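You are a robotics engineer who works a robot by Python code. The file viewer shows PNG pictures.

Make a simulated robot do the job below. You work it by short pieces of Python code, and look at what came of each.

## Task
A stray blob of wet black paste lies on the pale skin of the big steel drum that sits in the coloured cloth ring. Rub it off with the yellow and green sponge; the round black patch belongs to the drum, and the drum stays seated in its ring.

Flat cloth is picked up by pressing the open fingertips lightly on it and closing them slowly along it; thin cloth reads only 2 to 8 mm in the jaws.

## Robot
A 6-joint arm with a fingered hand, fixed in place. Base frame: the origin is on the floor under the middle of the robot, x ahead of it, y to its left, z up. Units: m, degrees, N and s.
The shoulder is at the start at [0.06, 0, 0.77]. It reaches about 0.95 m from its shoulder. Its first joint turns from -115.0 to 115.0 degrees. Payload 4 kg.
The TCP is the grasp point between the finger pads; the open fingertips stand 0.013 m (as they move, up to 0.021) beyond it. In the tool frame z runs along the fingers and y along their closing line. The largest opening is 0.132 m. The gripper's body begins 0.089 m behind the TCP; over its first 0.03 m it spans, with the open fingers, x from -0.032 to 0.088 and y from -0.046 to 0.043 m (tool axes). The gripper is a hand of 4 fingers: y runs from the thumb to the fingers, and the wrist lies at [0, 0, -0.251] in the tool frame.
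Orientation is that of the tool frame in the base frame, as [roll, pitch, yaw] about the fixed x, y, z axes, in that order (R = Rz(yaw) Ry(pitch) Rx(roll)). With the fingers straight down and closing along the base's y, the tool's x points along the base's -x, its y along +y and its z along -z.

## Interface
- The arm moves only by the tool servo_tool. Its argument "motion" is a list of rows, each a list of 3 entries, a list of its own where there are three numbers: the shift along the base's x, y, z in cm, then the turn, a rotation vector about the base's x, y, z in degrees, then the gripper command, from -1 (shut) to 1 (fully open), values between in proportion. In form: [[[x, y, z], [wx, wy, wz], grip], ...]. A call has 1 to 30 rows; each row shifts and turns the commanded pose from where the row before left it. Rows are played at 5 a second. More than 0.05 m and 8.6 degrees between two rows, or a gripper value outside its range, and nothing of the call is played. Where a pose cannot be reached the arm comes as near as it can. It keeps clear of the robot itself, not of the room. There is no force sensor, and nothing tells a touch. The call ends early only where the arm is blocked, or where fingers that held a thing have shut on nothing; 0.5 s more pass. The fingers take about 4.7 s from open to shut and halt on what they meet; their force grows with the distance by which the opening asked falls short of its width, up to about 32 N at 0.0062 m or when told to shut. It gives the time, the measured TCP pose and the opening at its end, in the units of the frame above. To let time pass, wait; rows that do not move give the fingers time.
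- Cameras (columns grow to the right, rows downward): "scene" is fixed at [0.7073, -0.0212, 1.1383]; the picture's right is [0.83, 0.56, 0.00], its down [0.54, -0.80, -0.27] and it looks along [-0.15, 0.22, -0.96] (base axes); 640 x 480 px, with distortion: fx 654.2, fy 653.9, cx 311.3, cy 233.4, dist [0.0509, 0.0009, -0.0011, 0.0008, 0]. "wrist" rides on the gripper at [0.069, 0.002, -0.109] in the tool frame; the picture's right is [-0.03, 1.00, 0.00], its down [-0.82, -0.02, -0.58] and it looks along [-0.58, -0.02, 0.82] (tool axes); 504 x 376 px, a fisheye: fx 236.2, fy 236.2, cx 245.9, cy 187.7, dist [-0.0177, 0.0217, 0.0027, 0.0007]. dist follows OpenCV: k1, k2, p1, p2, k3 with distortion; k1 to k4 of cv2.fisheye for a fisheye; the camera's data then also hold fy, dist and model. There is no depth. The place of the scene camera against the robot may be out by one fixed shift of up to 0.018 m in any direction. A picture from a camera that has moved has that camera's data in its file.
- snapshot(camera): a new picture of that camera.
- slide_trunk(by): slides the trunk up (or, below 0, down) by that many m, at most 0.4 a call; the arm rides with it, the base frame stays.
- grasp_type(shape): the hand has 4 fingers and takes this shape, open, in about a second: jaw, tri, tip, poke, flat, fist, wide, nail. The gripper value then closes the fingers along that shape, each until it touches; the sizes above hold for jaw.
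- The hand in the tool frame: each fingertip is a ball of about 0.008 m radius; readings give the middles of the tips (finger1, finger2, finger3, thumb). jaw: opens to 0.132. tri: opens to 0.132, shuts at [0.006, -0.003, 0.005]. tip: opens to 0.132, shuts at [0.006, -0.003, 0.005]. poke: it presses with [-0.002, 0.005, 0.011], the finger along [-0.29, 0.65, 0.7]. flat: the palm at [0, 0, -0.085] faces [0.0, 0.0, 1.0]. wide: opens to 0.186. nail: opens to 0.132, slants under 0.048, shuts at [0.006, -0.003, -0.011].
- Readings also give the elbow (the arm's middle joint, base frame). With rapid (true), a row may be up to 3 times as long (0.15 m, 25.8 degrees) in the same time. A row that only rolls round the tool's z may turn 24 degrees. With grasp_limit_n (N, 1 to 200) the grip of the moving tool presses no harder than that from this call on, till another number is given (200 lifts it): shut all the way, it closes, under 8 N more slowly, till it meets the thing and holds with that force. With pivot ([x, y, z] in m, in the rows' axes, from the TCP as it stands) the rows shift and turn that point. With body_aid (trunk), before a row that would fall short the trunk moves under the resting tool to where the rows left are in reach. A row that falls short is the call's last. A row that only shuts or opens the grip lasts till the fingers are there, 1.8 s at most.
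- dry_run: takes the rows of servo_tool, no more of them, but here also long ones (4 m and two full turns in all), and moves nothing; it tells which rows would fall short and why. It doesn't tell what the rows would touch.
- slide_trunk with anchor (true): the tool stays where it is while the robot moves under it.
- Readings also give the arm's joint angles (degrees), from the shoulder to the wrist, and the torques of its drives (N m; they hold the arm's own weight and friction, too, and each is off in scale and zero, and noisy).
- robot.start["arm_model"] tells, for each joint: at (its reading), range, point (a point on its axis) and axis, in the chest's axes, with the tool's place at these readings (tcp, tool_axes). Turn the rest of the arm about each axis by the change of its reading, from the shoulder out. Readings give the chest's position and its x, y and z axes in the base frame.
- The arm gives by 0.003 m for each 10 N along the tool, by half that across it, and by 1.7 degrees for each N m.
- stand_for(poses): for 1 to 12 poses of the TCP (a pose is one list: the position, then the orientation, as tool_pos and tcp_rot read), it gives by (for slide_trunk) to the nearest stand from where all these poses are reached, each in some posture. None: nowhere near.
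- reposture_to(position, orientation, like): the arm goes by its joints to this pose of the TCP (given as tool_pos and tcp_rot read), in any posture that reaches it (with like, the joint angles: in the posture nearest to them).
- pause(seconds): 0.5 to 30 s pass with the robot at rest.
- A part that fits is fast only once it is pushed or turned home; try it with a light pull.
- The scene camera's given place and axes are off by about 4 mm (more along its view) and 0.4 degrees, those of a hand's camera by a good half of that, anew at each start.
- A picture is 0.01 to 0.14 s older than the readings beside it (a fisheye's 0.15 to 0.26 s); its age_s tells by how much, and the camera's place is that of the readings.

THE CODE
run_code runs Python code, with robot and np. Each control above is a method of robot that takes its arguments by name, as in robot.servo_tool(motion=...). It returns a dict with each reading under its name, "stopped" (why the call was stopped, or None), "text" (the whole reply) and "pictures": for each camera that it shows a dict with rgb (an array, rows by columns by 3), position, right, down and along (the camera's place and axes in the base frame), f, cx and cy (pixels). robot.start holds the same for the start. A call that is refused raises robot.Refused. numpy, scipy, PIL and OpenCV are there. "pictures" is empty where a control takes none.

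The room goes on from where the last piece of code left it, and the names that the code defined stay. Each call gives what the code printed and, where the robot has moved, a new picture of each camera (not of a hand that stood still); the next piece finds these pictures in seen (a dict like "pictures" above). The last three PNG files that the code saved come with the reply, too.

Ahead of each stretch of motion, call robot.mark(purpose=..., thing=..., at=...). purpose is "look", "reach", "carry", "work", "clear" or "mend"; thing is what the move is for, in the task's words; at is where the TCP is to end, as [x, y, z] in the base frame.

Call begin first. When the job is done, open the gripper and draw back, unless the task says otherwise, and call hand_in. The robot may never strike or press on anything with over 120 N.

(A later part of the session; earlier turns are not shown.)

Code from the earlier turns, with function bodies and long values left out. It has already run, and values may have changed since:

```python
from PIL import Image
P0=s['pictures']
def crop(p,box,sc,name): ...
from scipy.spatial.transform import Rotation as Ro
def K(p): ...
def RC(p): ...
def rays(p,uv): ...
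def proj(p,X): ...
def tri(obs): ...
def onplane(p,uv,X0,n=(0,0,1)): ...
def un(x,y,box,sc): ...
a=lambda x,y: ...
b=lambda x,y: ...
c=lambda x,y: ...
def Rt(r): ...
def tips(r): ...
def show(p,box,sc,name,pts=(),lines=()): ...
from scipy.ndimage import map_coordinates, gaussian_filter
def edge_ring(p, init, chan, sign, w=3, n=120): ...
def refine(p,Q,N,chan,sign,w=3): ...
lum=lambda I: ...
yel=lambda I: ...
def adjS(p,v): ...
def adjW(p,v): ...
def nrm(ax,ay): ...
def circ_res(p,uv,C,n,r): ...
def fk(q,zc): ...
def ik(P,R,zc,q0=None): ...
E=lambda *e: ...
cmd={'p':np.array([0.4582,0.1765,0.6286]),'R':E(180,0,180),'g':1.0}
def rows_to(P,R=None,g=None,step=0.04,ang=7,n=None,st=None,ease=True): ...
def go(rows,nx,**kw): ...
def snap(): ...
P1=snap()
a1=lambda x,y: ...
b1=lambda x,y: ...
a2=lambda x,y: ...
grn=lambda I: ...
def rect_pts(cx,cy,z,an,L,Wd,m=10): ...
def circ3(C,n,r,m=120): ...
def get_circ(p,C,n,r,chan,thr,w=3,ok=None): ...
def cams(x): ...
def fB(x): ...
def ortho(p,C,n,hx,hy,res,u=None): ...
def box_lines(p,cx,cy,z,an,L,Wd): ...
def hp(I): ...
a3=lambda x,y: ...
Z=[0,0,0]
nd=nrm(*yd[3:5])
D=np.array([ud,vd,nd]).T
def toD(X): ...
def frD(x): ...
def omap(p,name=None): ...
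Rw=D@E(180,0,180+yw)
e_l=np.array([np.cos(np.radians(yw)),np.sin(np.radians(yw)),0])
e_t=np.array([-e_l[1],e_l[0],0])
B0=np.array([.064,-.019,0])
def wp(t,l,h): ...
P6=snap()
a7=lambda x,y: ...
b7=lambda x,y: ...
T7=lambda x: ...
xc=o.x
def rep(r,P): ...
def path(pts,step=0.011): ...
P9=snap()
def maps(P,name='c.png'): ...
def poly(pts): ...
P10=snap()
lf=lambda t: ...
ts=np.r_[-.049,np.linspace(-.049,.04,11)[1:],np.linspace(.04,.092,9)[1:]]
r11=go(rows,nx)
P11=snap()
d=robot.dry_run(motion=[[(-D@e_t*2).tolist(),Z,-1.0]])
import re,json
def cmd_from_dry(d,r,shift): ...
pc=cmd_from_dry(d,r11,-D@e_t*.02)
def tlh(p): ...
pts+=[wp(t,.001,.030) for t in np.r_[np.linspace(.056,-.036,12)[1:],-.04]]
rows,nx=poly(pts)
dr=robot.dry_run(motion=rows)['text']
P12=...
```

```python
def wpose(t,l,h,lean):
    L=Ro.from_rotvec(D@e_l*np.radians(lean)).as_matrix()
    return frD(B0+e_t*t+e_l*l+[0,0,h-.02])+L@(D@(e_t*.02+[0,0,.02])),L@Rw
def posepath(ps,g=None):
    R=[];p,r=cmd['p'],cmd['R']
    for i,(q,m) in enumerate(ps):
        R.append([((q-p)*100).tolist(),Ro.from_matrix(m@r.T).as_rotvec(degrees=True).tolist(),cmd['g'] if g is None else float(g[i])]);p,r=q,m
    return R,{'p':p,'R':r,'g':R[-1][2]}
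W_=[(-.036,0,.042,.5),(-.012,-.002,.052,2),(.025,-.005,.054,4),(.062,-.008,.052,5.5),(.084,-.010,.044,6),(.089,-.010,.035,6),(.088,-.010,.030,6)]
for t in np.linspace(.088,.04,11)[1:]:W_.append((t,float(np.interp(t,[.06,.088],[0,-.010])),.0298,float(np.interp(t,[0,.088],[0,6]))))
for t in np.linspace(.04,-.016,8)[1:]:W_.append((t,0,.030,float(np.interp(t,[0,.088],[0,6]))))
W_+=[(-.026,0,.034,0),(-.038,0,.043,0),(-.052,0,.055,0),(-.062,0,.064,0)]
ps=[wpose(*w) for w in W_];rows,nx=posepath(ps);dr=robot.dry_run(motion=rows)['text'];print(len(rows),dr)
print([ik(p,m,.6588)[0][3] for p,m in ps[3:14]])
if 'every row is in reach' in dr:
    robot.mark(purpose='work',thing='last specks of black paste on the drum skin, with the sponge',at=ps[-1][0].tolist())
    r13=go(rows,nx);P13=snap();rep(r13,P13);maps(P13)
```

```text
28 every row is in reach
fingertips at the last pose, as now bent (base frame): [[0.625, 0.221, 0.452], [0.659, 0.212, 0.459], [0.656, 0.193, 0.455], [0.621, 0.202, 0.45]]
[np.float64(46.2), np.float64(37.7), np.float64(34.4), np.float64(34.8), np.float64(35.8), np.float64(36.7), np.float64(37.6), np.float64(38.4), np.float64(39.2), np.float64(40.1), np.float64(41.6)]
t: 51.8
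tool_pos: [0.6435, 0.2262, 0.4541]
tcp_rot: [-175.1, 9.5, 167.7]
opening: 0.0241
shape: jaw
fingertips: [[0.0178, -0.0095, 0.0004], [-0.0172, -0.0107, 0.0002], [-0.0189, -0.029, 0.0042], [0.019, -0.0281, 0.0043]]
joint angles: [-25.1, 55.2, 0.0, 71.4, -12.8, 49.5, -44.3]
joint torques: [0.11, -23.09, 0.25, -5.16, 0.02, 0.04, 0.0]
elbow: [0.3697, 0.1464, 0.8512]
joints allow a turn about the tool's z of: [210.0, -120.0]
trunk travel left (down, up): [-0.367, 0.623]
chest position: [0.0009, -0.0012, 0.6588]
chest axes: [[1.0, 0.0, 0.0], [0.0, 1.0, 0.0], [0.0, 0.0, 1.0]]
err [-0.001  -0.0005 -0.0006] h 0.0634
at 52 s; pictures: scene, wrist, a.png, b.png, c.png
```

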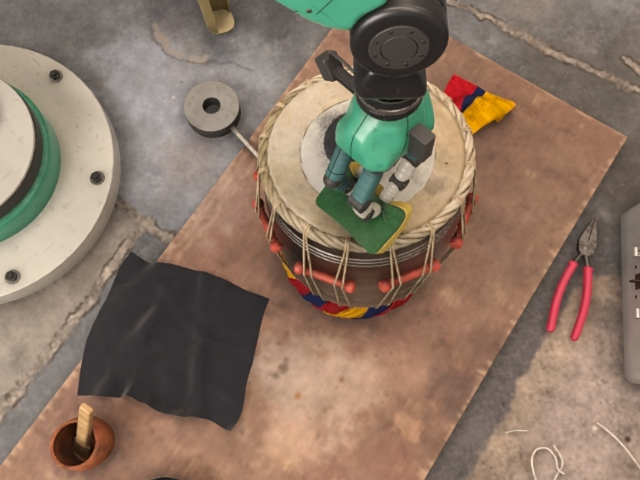

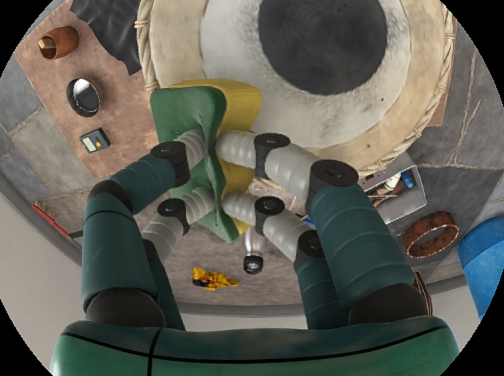

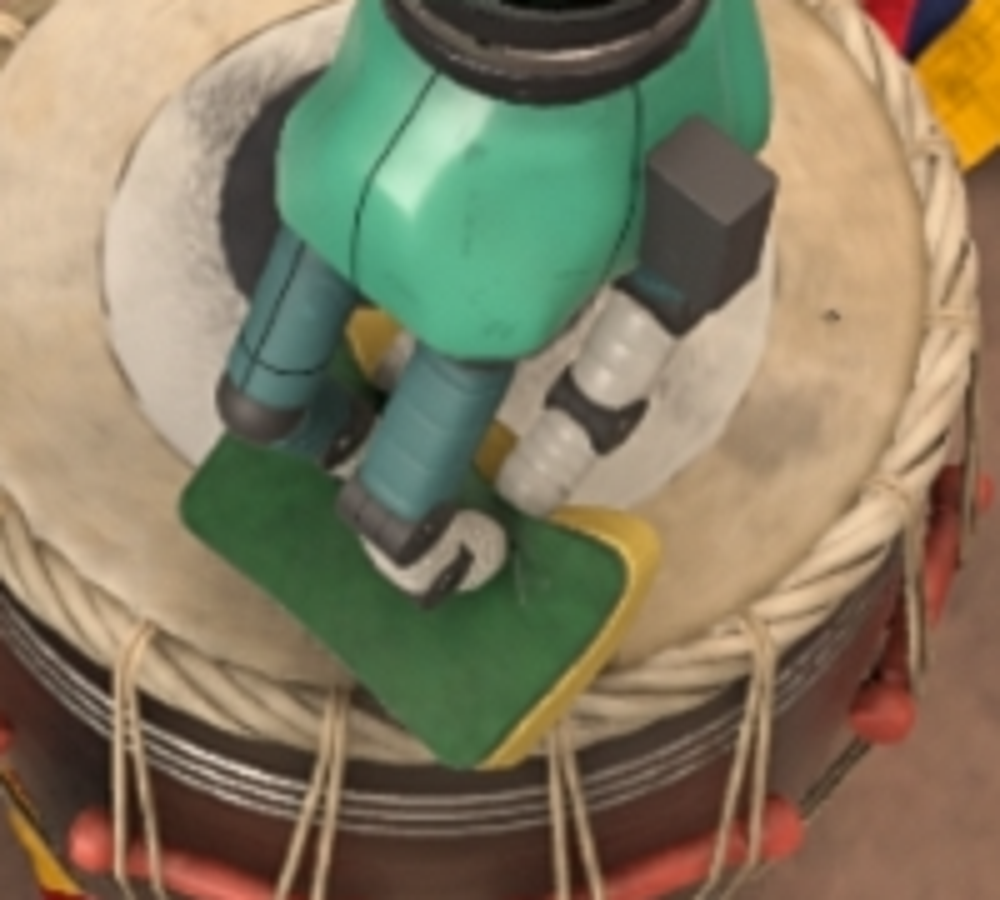

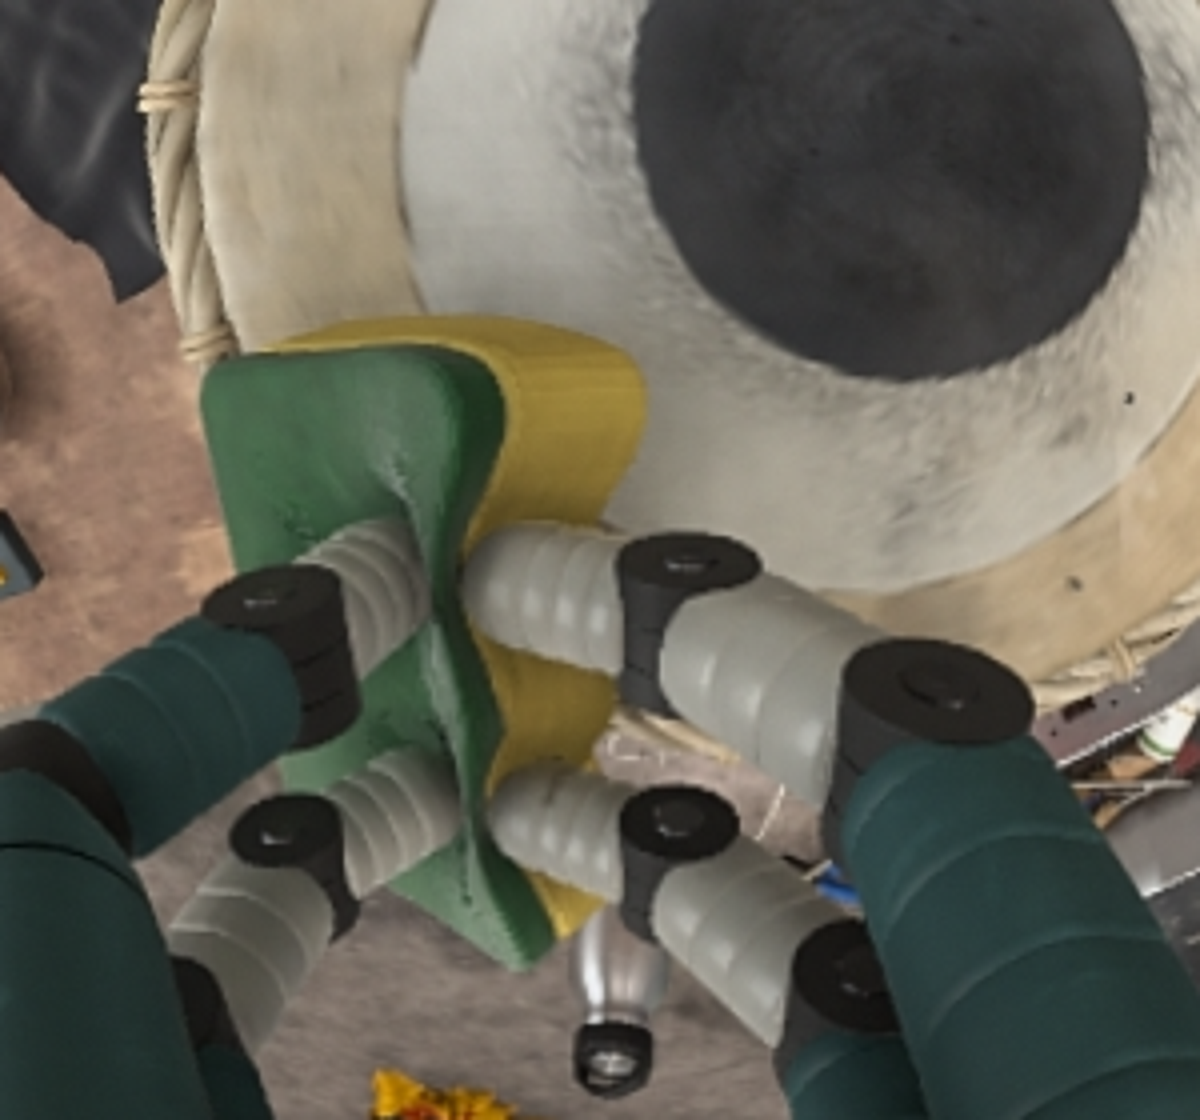

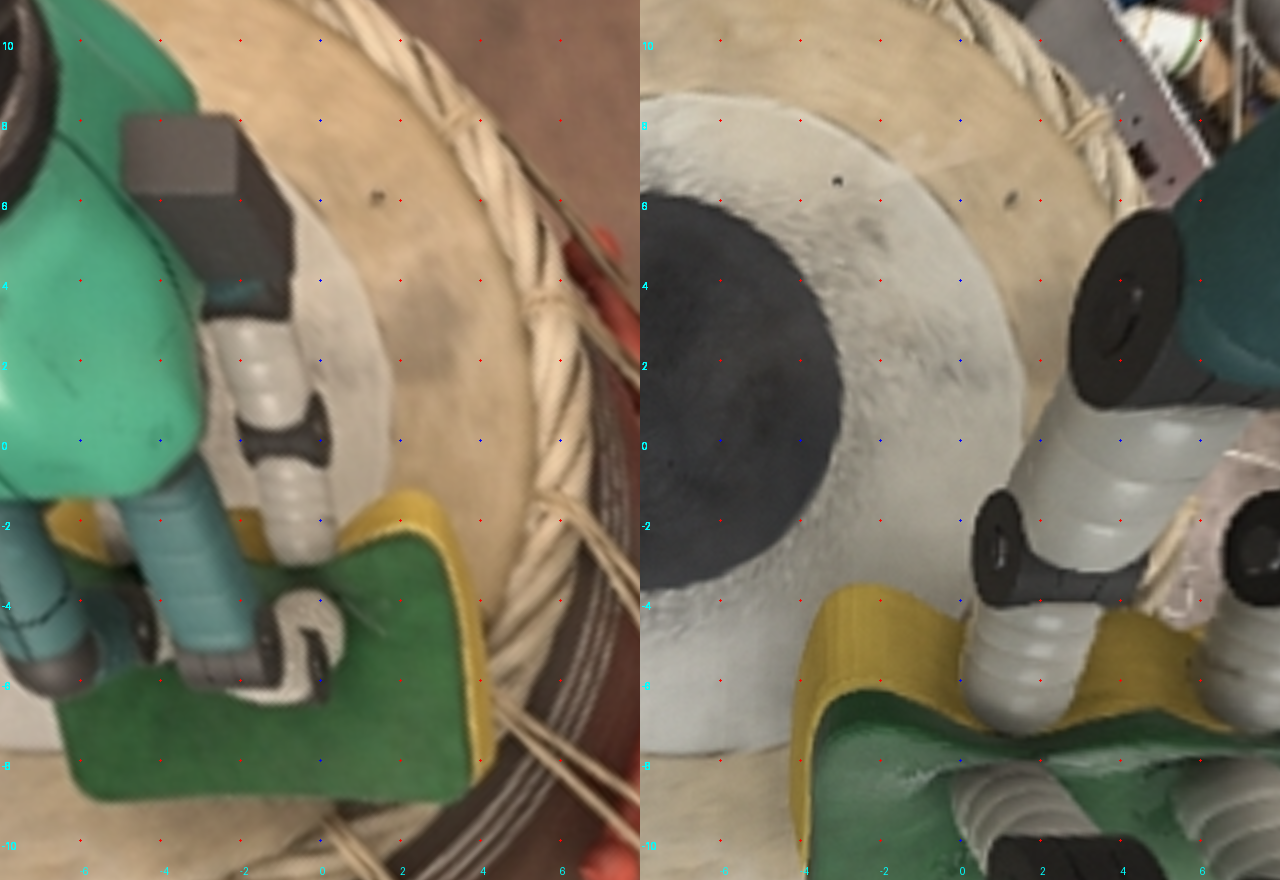

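```python
ims=[np.array(Image.fromarray(P['wrist']['rgb']).crop((170,70,270,250)).resize((400,720),Image.BICUBIC)) for P in (P9,P10,P12,P13)]
Image.fromarray(np.hstack(ims)).save('a.png')
Sx=adjS(P13['scene'],xc[:6]);Wx=adjW(P13['wrist'],xc[6:12])
for nm,u,v in [('near-left green',a7(180,510),b7(205,365)),('near-right',a7(360,310),b7(645,380))]:
    X,e=tri([(Sx,u),(Wx,v)]);print(nm,(X-r13['tool_pos'])@Rt(r13),e)
```

```text
near-left green [ 0.0418 -0.0599  0.0243] [0.0014, 0.0014]
near-right [0.0412 0.0012 0.0071] [0.0023, 0.0023]
at 52 s; pictures: a.png
```

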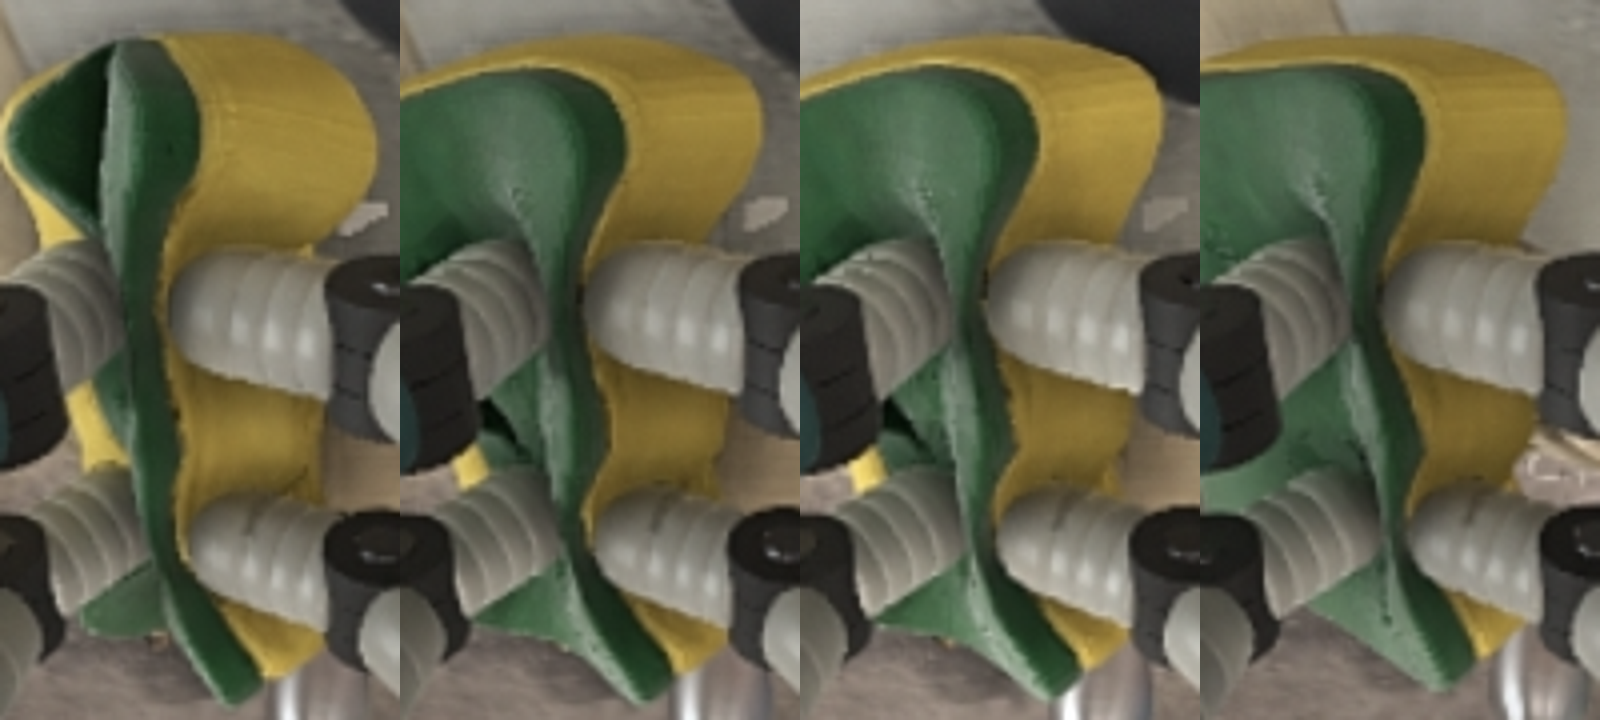

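```python
ln=lambda t:float(np.interp(t,[0.01,.088],[0,5]));ll=lambda t:float(np.interp(t,[.05,.088],[-.006,-.011]))
W_=[(-.045,0,.065,0),(-.01,-.002,.065,1.2),(.028,-.006,.064,2.8),(.064,-.009,.060,4.2),(.084,-.011,.050,5),(.089,-.011,.039,5),(.088,-.011,.031,5)]
for t in np.r_[np.linspace(.088,.05,7)[1:],np.linspace(.05,.086,7)[1:],np.linspace(.086,.05,7)[1:],[.041,.031,.021,.012,.008]]:W_.append((t,ll(t),.030,ln(t)))
ps=[wpose(*w) for w in W_];rows,nx=posepath(ps);dr=robot.dry_run(motion=rows)['text'];print(len(rows),dr)
if 'every row is in reach' in dr:
    robot.mark(purpose='work',thing='last specks of black paste on the drum skin, with the sponge',at=ps[-1][0].tolist())
    r14=go(rows,nx);P14=snap();rep(r14,P14);maps(P14)
```

```text
30 every row is in reach
fingertips at the last pose, as now bent (base frame): [[0.639, 0.285, 0.412], [0.674, 0.278, 0.417], [0.67, 0.259, 0.416], [0.636, 0.267, 0.409]]
t: 58.2
tool_pos: [0.66, 0.2916, 0.4161]
tcp_rot: [-174.9, 9.9, 167.9]
opening: 0.0235
shape: jaw
fingertips: [[0.0179, -0.0091, -0.0002], [-0.0183, -0.009, 0.0009], [-0.0185, -0.0275, 0.0037], [0.0181, -0.0274, 0.0046]]
joint angles: [-29.9, 66.0, 0.0, 54.5, -12.6, 56.3, -40.8]
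joint torques: [1.27, -21.1, 0.32, -4.16, -0.31, 0.32, 0.04]
elbow: [0.3792, 0.1842, 0.7817]
joints allow a turn about the tool's z of: [210.0, -130.0]
trunk travel left (down, up): [-0.367, 0.623]
chest position: [0.0007, -0.0012, 0.6588]
chest axes: [[1.0, 0.0, 0.0003], [0.0, 1.0, 0.0], [-0.0003, 0.0, 1.0]]
err [ 0.001  -0.0005  0.0015] h 0.0315
at 58 s; pictures: scene, wrist, a.png, b.png, c.png
```

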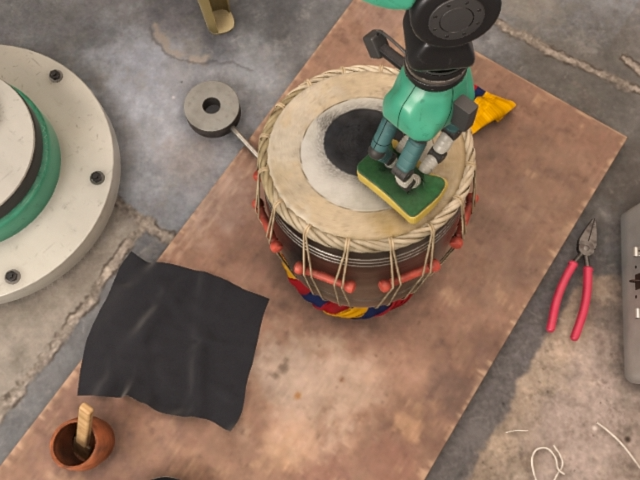

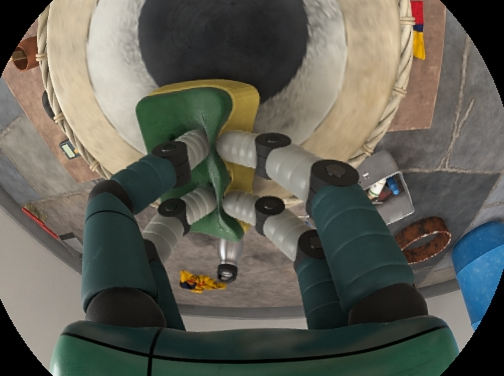

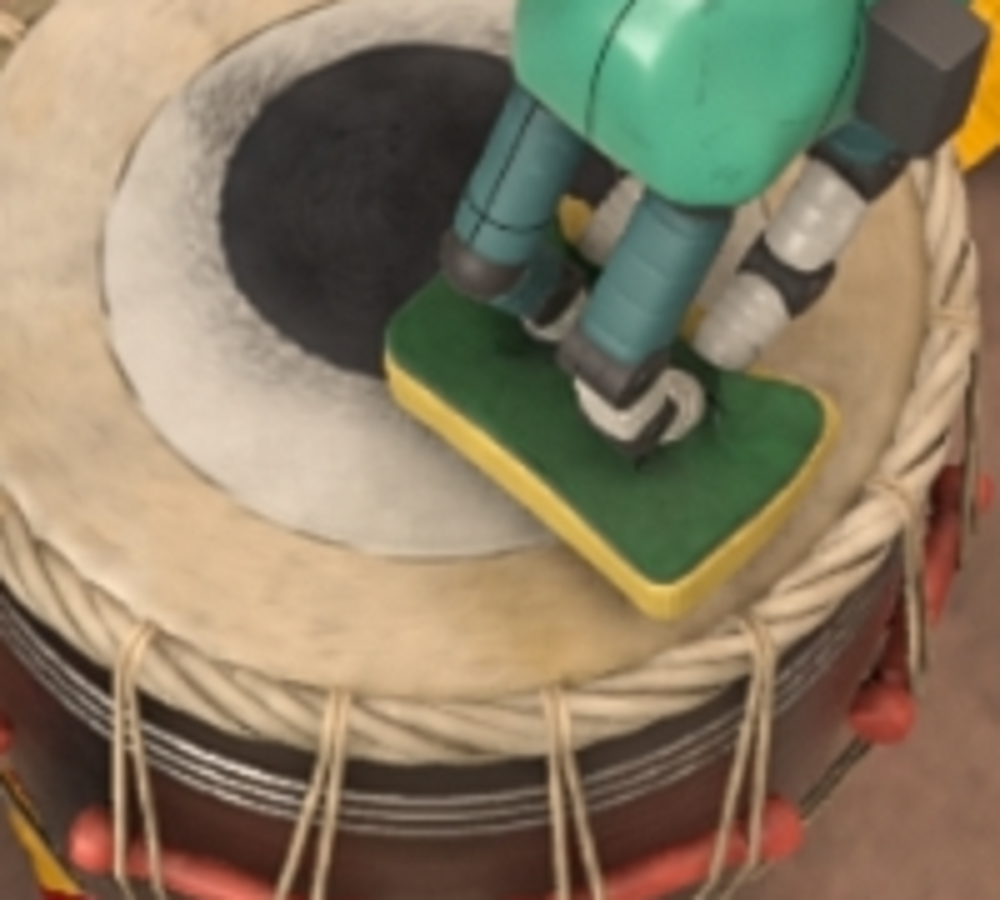

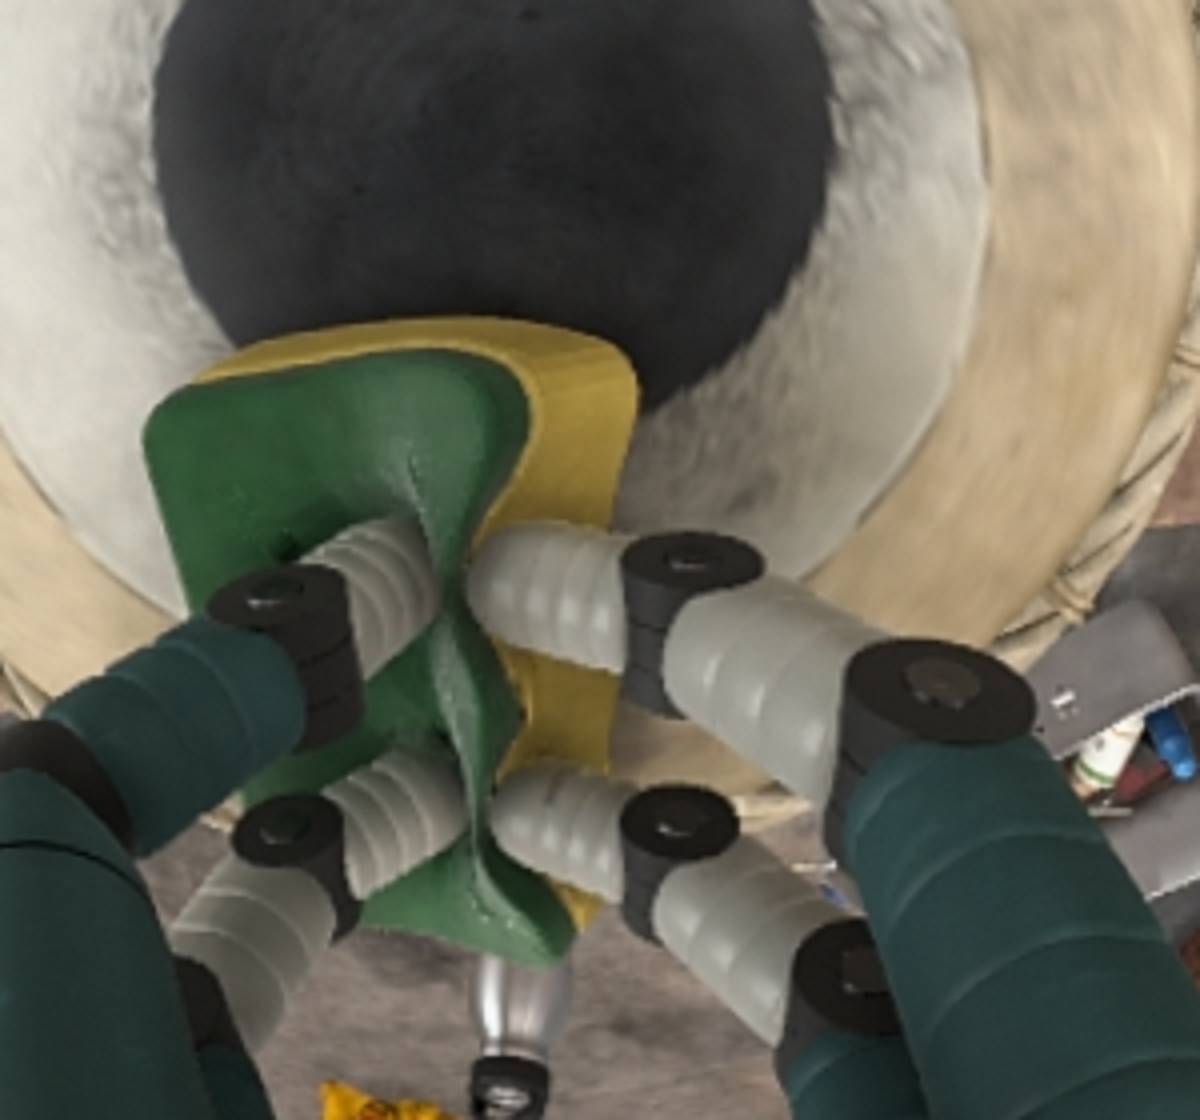

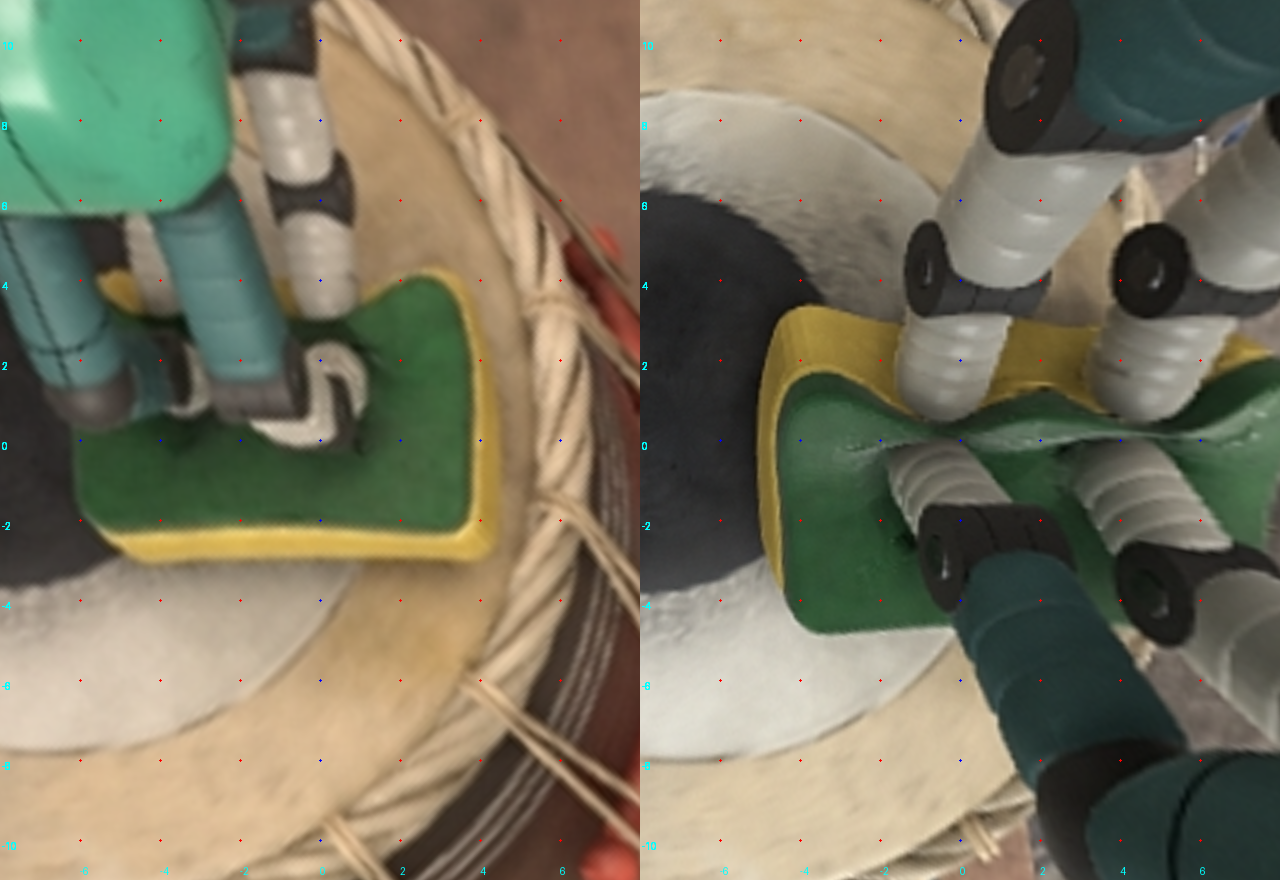

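```python
W_=[(.008,-.006,.030,0),(.008,-.006,.039,0),(.007,-.005,.048,0),(.002,-.005,.052,0),(-.005,-.005,.052,0),(-.012,-.004,.052,0),(-.017,-.004,.052,0),(-.018,-.004,.051,0)]
gs=[-.42,-.42,-.3,-.1,.1,.25,.4,.42]
ps=[wpose(*w) for w in W_];rows,nx=posepath(ps,gs);rows[0][0]=Z;rows[0][1]=Z
robot.mark(purpose='mend',thing='yellow and green sponge, slipped to its edge in the fingers',at=wpose(-.018,-.004,.021,0)[0].tolist())
r15=go(rows,nx);P15=snap();rep(r15,P15)
```

```text
t: 60.8
tool_pos: [0.653, 0.268, 0.4377]
tcp_rot: [-174.9, 9.8, 168.0]
opening: 0.0903
shape: jaw
fingertips: [[0.018, 0.0551, 0.0064], [-0.0187, 0.0553, 0.0045], [-0.0185, -0.0545, 0.0061], [0.0183, -0.0545, 0.0055]]
joint angles: [-28.2, 60.7, 0.0, 62.3, -12.7, 53.5, -42.1]
joint torques: [-0.46, -24.03, 0.2, -5.87, 0.07, 0.02, 0.02]
elbow: [0.3735, 0.1691, 0.8189]
joints allow a turn about the tool's z of: [210.0, -130.0]
trunk travel left (down, up): [-0.367, 0.623]
chest position: [0.0009, -0.0012, 0.6588]
chest axes: [[1.0, 0.0, 0.0], [0.0, 1.0, 0.0], [0.0, 0.0, 1.0]]
err [ 0.0007 -0.0008 -0.0001] h 0.0509
at 61 s; pictures: scene, wrist, a.png, b.png
```

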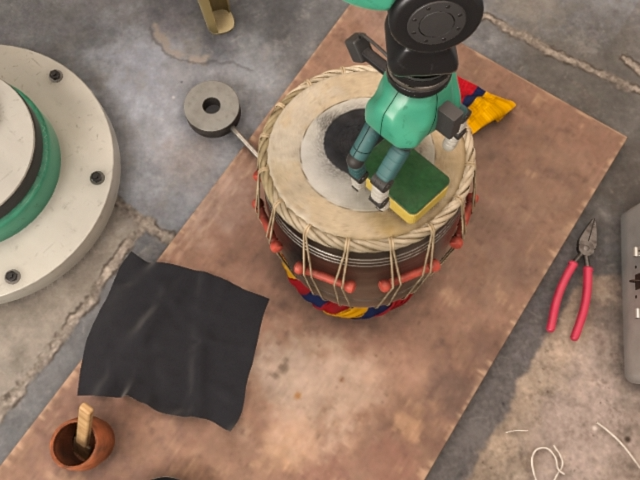

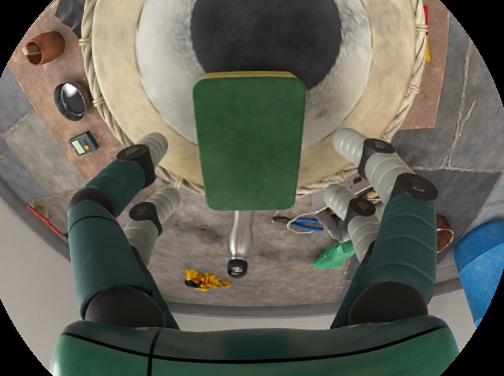

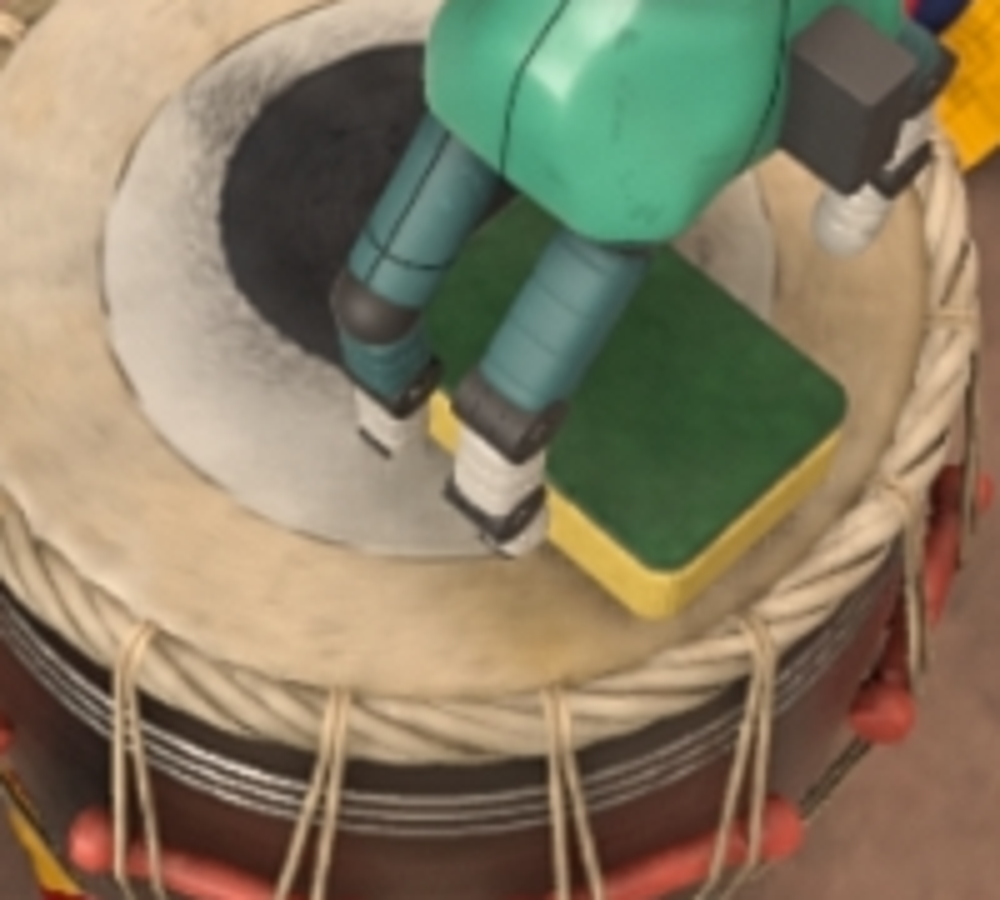

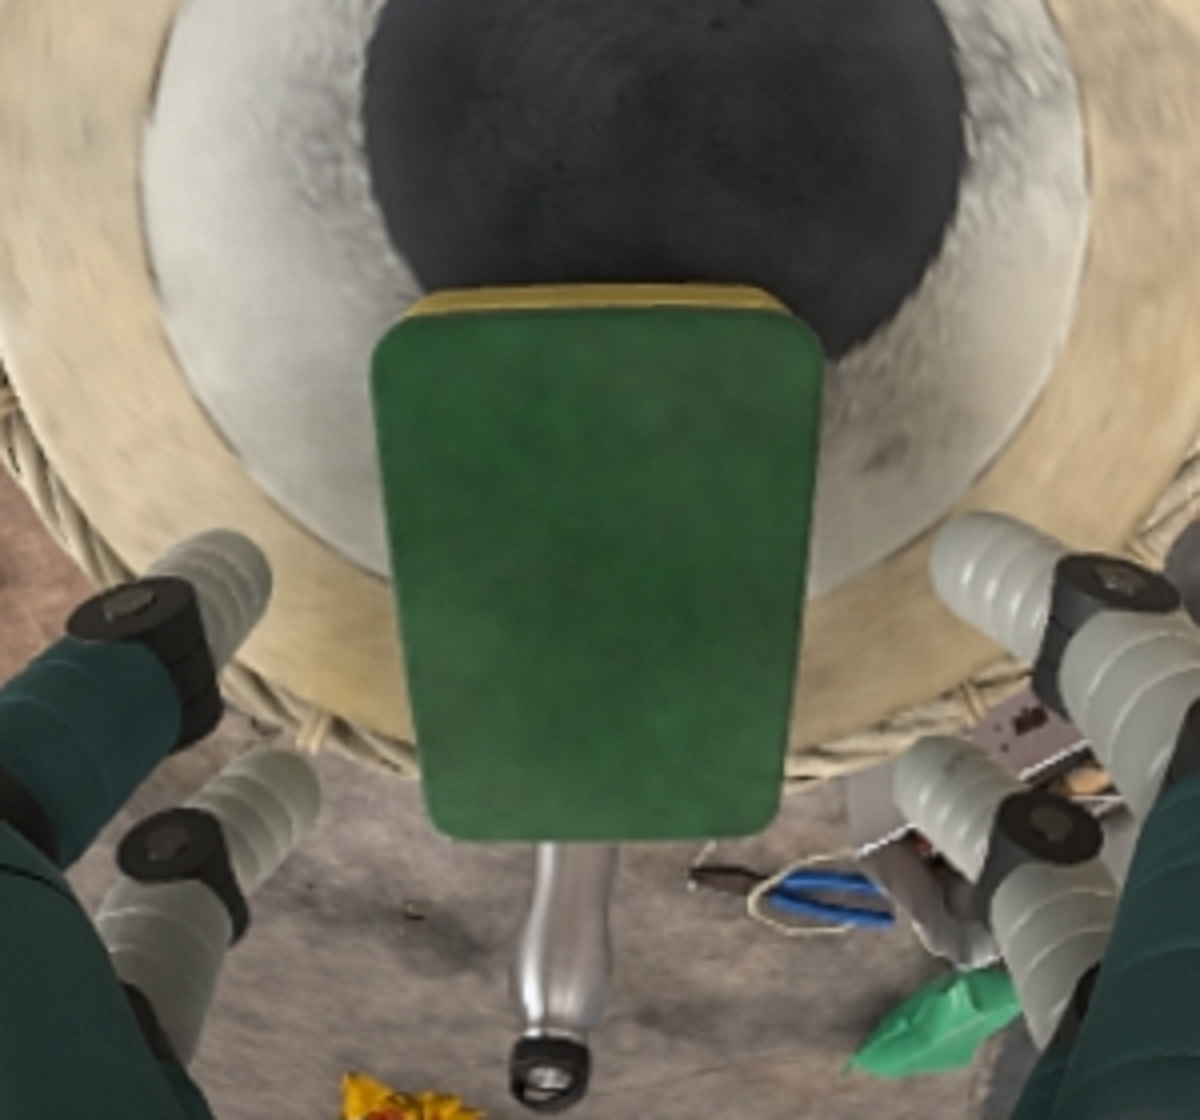

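```python
W_=[(-.018,-.004,.046,0),(-.018,-.004,.037,0),(-.018,-.004,.028,0),(-.018,-.004,.022,0),(-.018,-.004,.020,0)]
ps=[wpose(*w) for w in W_];rows,nx=posepath(ps,[.42]*5);rows.append([Z,Z,-0.24]);nx['g']=-0.24
r16=go(rows,nx,grasp_limit_n=5);P16=snap();rep(r16,P16)
```

```text
t: 63.7
tool_pos: [0.6558, 0.2644, 0.4065]
tcp_rot: [-174.9, 9.8, 168.0]
opening: 0.0481
shape: jaw
fingertips: [[0.0175, 0.0302, 0.0053], [-0.0182, 0.0303, 0.0045], [-0.0179, -0.0306, 0.0053], [0.0173, -0.032, 0.0044]]
joint angles: [-27.8, 63.8, 0.0, 61.7, -13.1, 51.1, -41.7]
joint torques: [-0.34, -24.05, 0.22, -5.48, 0.02, -0.08, 0.04]
elbow: [0.3864, 0.1692, 0.794]
joints allow a turn about the tool's z of: [210.0, -130.0]
trunk travel left (down, up): [-0.367, 0.623]
chest position: [0.0009, -0.0012, 0.6588]
chest axes: [[1.0, 0.0, 0.0], [0.0, 1.0, 0.0], [0.0, 0.0, 1.0]]
err [-0.0011 -0.0006 -0.0006] h 0.0194
at 64 s; pictures: scene, wrist, a.png, b.png
```

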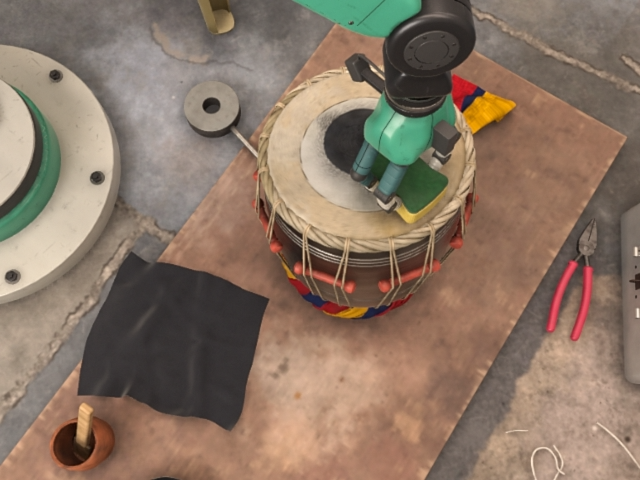

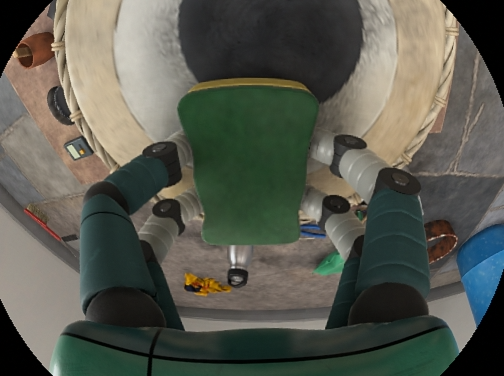

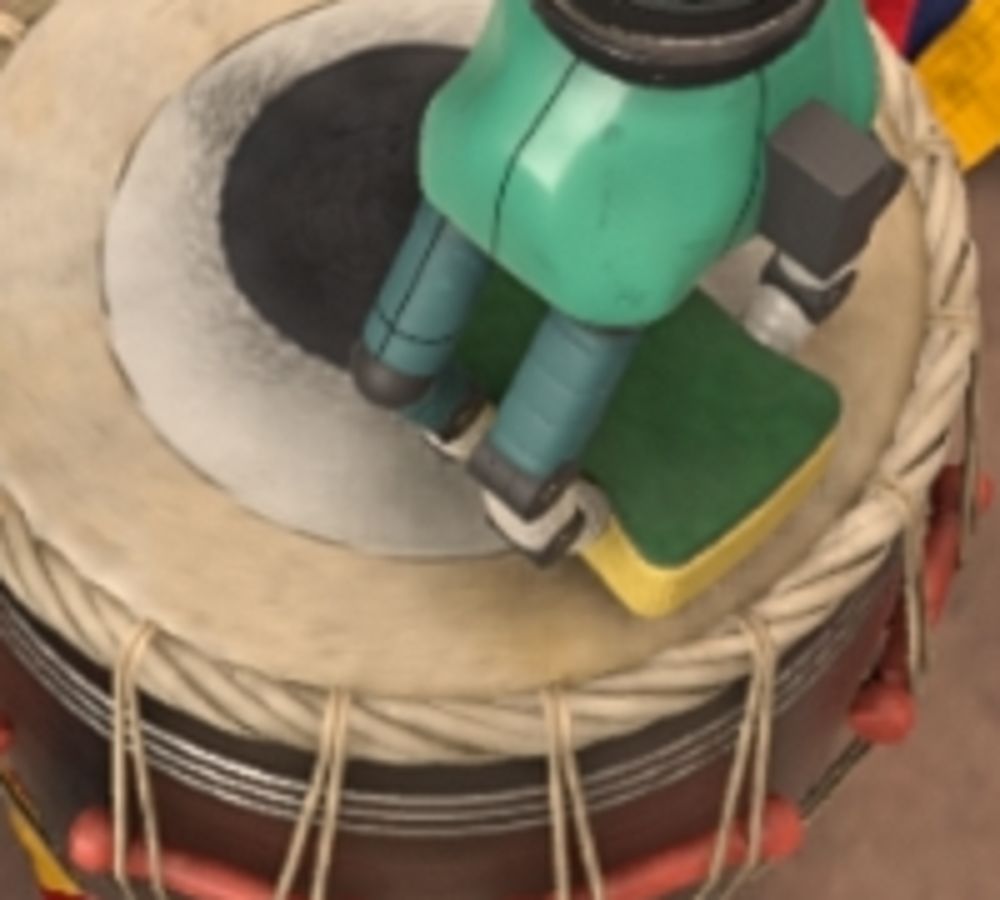

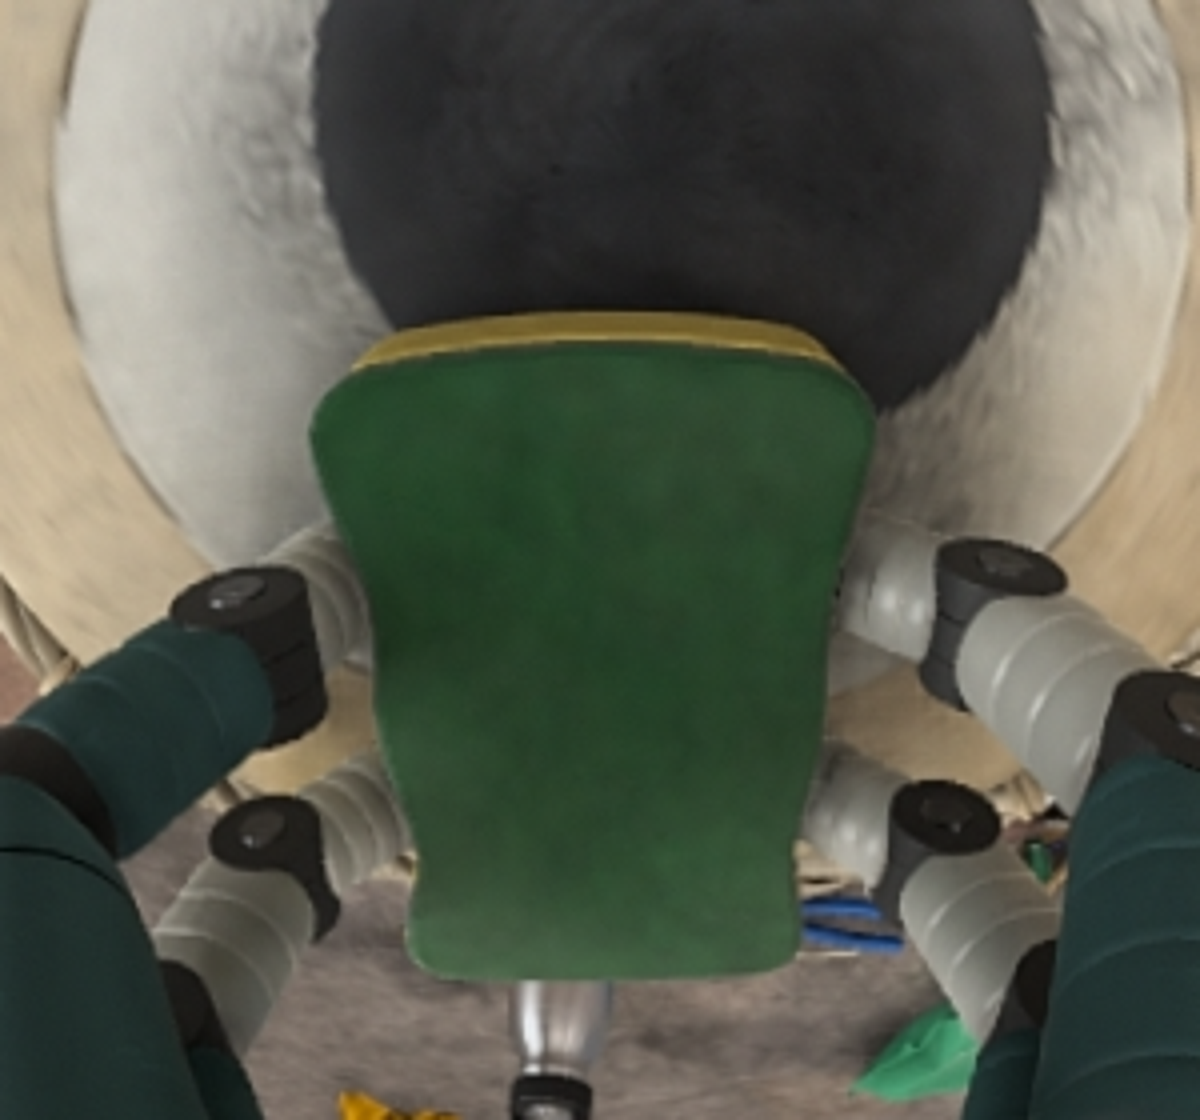

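```python
from scipy.spatial.transform import Slerp
Rp=E(180,0.3,-169.3);Pp=np.array([0.7205,-0.0133,0.0335])
robot.mark(purpose='carry',thing='yellow and green sponge, back to its place',at=Pp.tolist())
def bez(ctrl,R1,n,r0=0.15):
    ctrl=np.array(ctrl);u=np.linspace(0,1,400)[:,None];B=(1-u)**3*ctrl[0]+3*u*(1-u)**2*ctrl[1]+3*u*u*(1-u)*ctrl[2]+u**3*ctrl[3]
    L=np.r_[0,np.cumsum(np.linalg.norm(np.diff(B,axis=0),axis=1))];L/=L[-1]
    k=np.linspace(0,1,n+1)[1:];k=k*k*(3-2*k);sl=Slerp([0,1],Ro.from_matrix([cmd['R'],R1]))
    return [(np.array([np.interp(x,L,B[:,j]) for j in range(3)]),sl(float(np.clip((x-r0)/(1-r0),0,1))).as_matrix()) for x in k]
Pe=np.array([0.712,-0.018,0.455])
ps=bez([cmd['p'],cmd['p']+nd*.09,[0.68,0.10,0.47],Pe],Rp,13);rows,nx=posepath(ps)
print([toD(p).round(3).tolist() for p,_ in ps]);dr=robot.dry_run(motion=rows)['text'];print(dr)
if 'every row is in reach' in dr:
    r17=go(rows,nx);P17=snap()
    A=[np.array(Image.fromarray(P['scene']['rgb']).crop((310,90,490,260)).resize((720,680),Image.BICUBIC)) for P in (P1,P17)]
    Image.fromarray(np.hstack(A)).save('a.png');crop(P17['wrist'],(384,0,504,220),5,'b.png')
```

```text
[[0.061, -0.016, 0.025], [0.061, -0.02, 0.04], [0.064, -0.034, 0.058], [0.069, -0.061, 0.068], [0.076, -0.094, 0.07], [0.083, -0.13, 0.067], [0.091, -0.166, 0.061], [0.098, -0.201, 0.053], [0.106, -0.233, 0.045], [0.112, -0.261, 0.037], [0.117, -0.283, 0.031], [0.121, -0.297, 0.026], [0.122, -0.302, 0.025]]
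every row is in reach
fingertips at the last pose, as now bent (base frame): [[0.688, 0.008, 0.449], [0.724, 0.014, 0.45], [0.735, -0.046, 0.45], [0.7, -0.054, 0.449]]
t: 66.8
tool_pos: [0.711, -0.0184, 0.4541]
tcp_rot: [-179.8, 0.2, -169.4]
opening: 0.0498
shape: jaw
fingertips: [[0.0181, 0.0319, 0.0052], [-0.0188, 0.0314, 0.0042], [-0.0182, -0.033, 0.0057], [0.0173, -0.032, 0.0044]]
joint angles: [1.6, 62.8, 0.0, 53.2, -0.1, 63.6, -102.2]
joint torques: [-0.62, -24.99, 0.21, -5.54, 0.11, -0.12, 0.09]
elbow: [0.4237, -0.0057, 0.8049]
joints allow a turn about the tool's z of: [270.0, -70.0]
trunk travel left (down, up): [-0.367, 0.623]
chest position: [0.0009, -0.0012, 0.6588]
chest axes: [[1.0, 0.0, 0.0], [0.0, 1.0, 0.0], [0.0, 0.0, 1.0]]
at 67 s; pictures: scene, wrist, a.png, b.png
```

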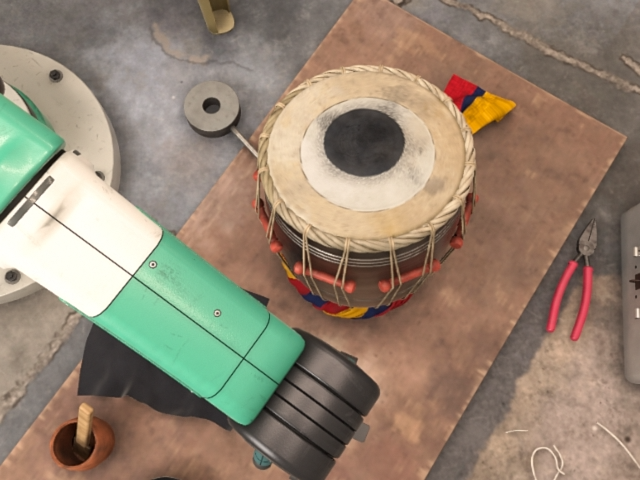

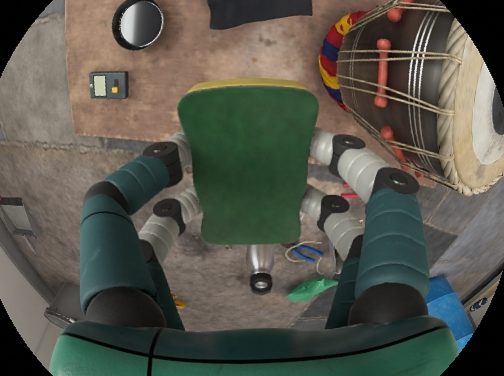

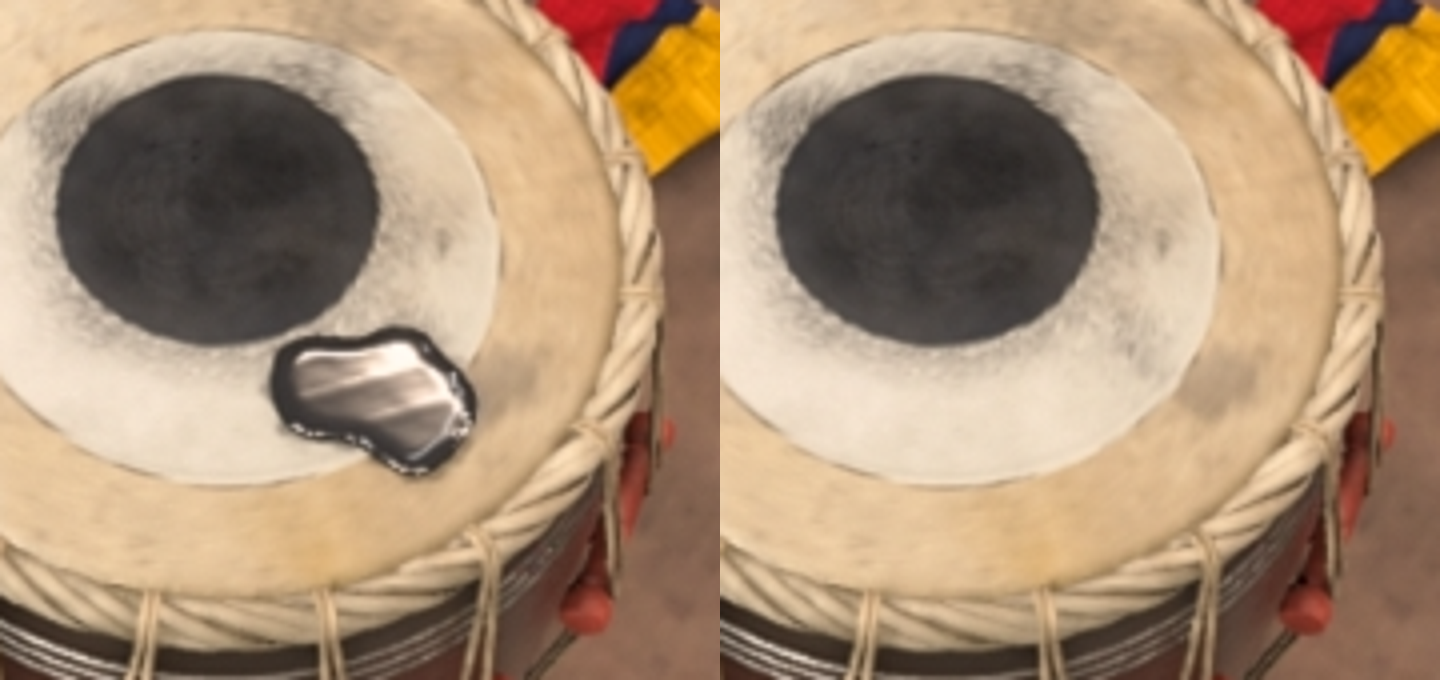

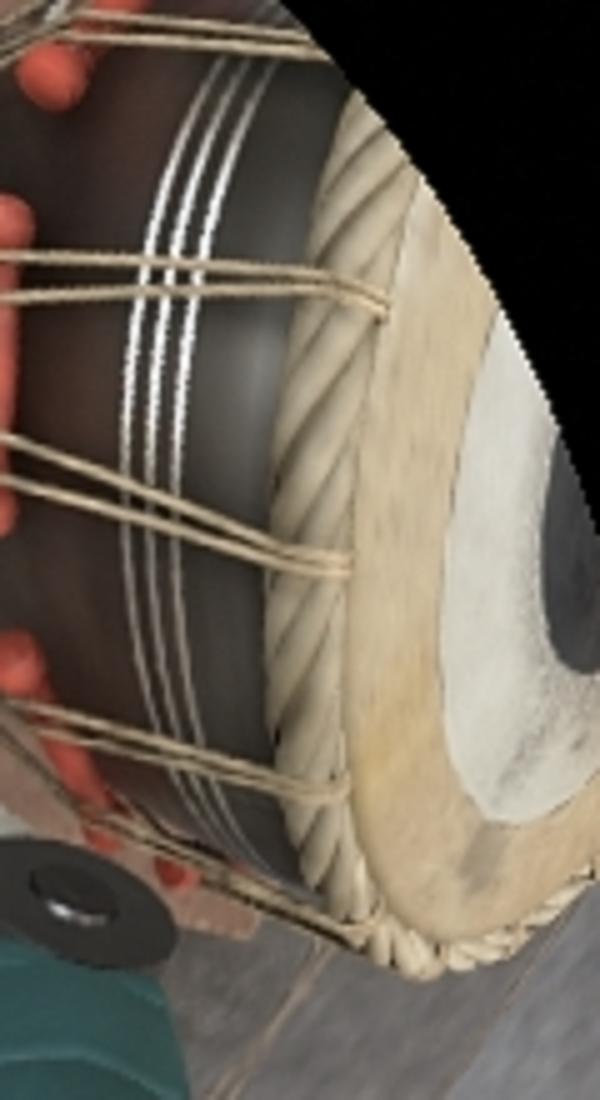

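```python
A=(P0['scene']['rgb'].astype(float)+P1['scene']['rgb']+P6['scene']['rgb']).mean(2)/3
B=np.mean([robot.snapshot(camera='scene')['pictures']['scene']['rgb'].astype(float).mean(2) for _ in range(3)],0)
Q=gaussian_filter(B,.7)/gaussian_filter(A,.7);Q=Q[55:265,250:490];Q/=np.median(Q)
Image.fromarray(np.clip(128+(Q-1)*600,0,255).astype(np.uint8)).resize((960,840),Image.BICUBIC).save('a.png')
```

```text
at 67 s; pictures: a.png
```

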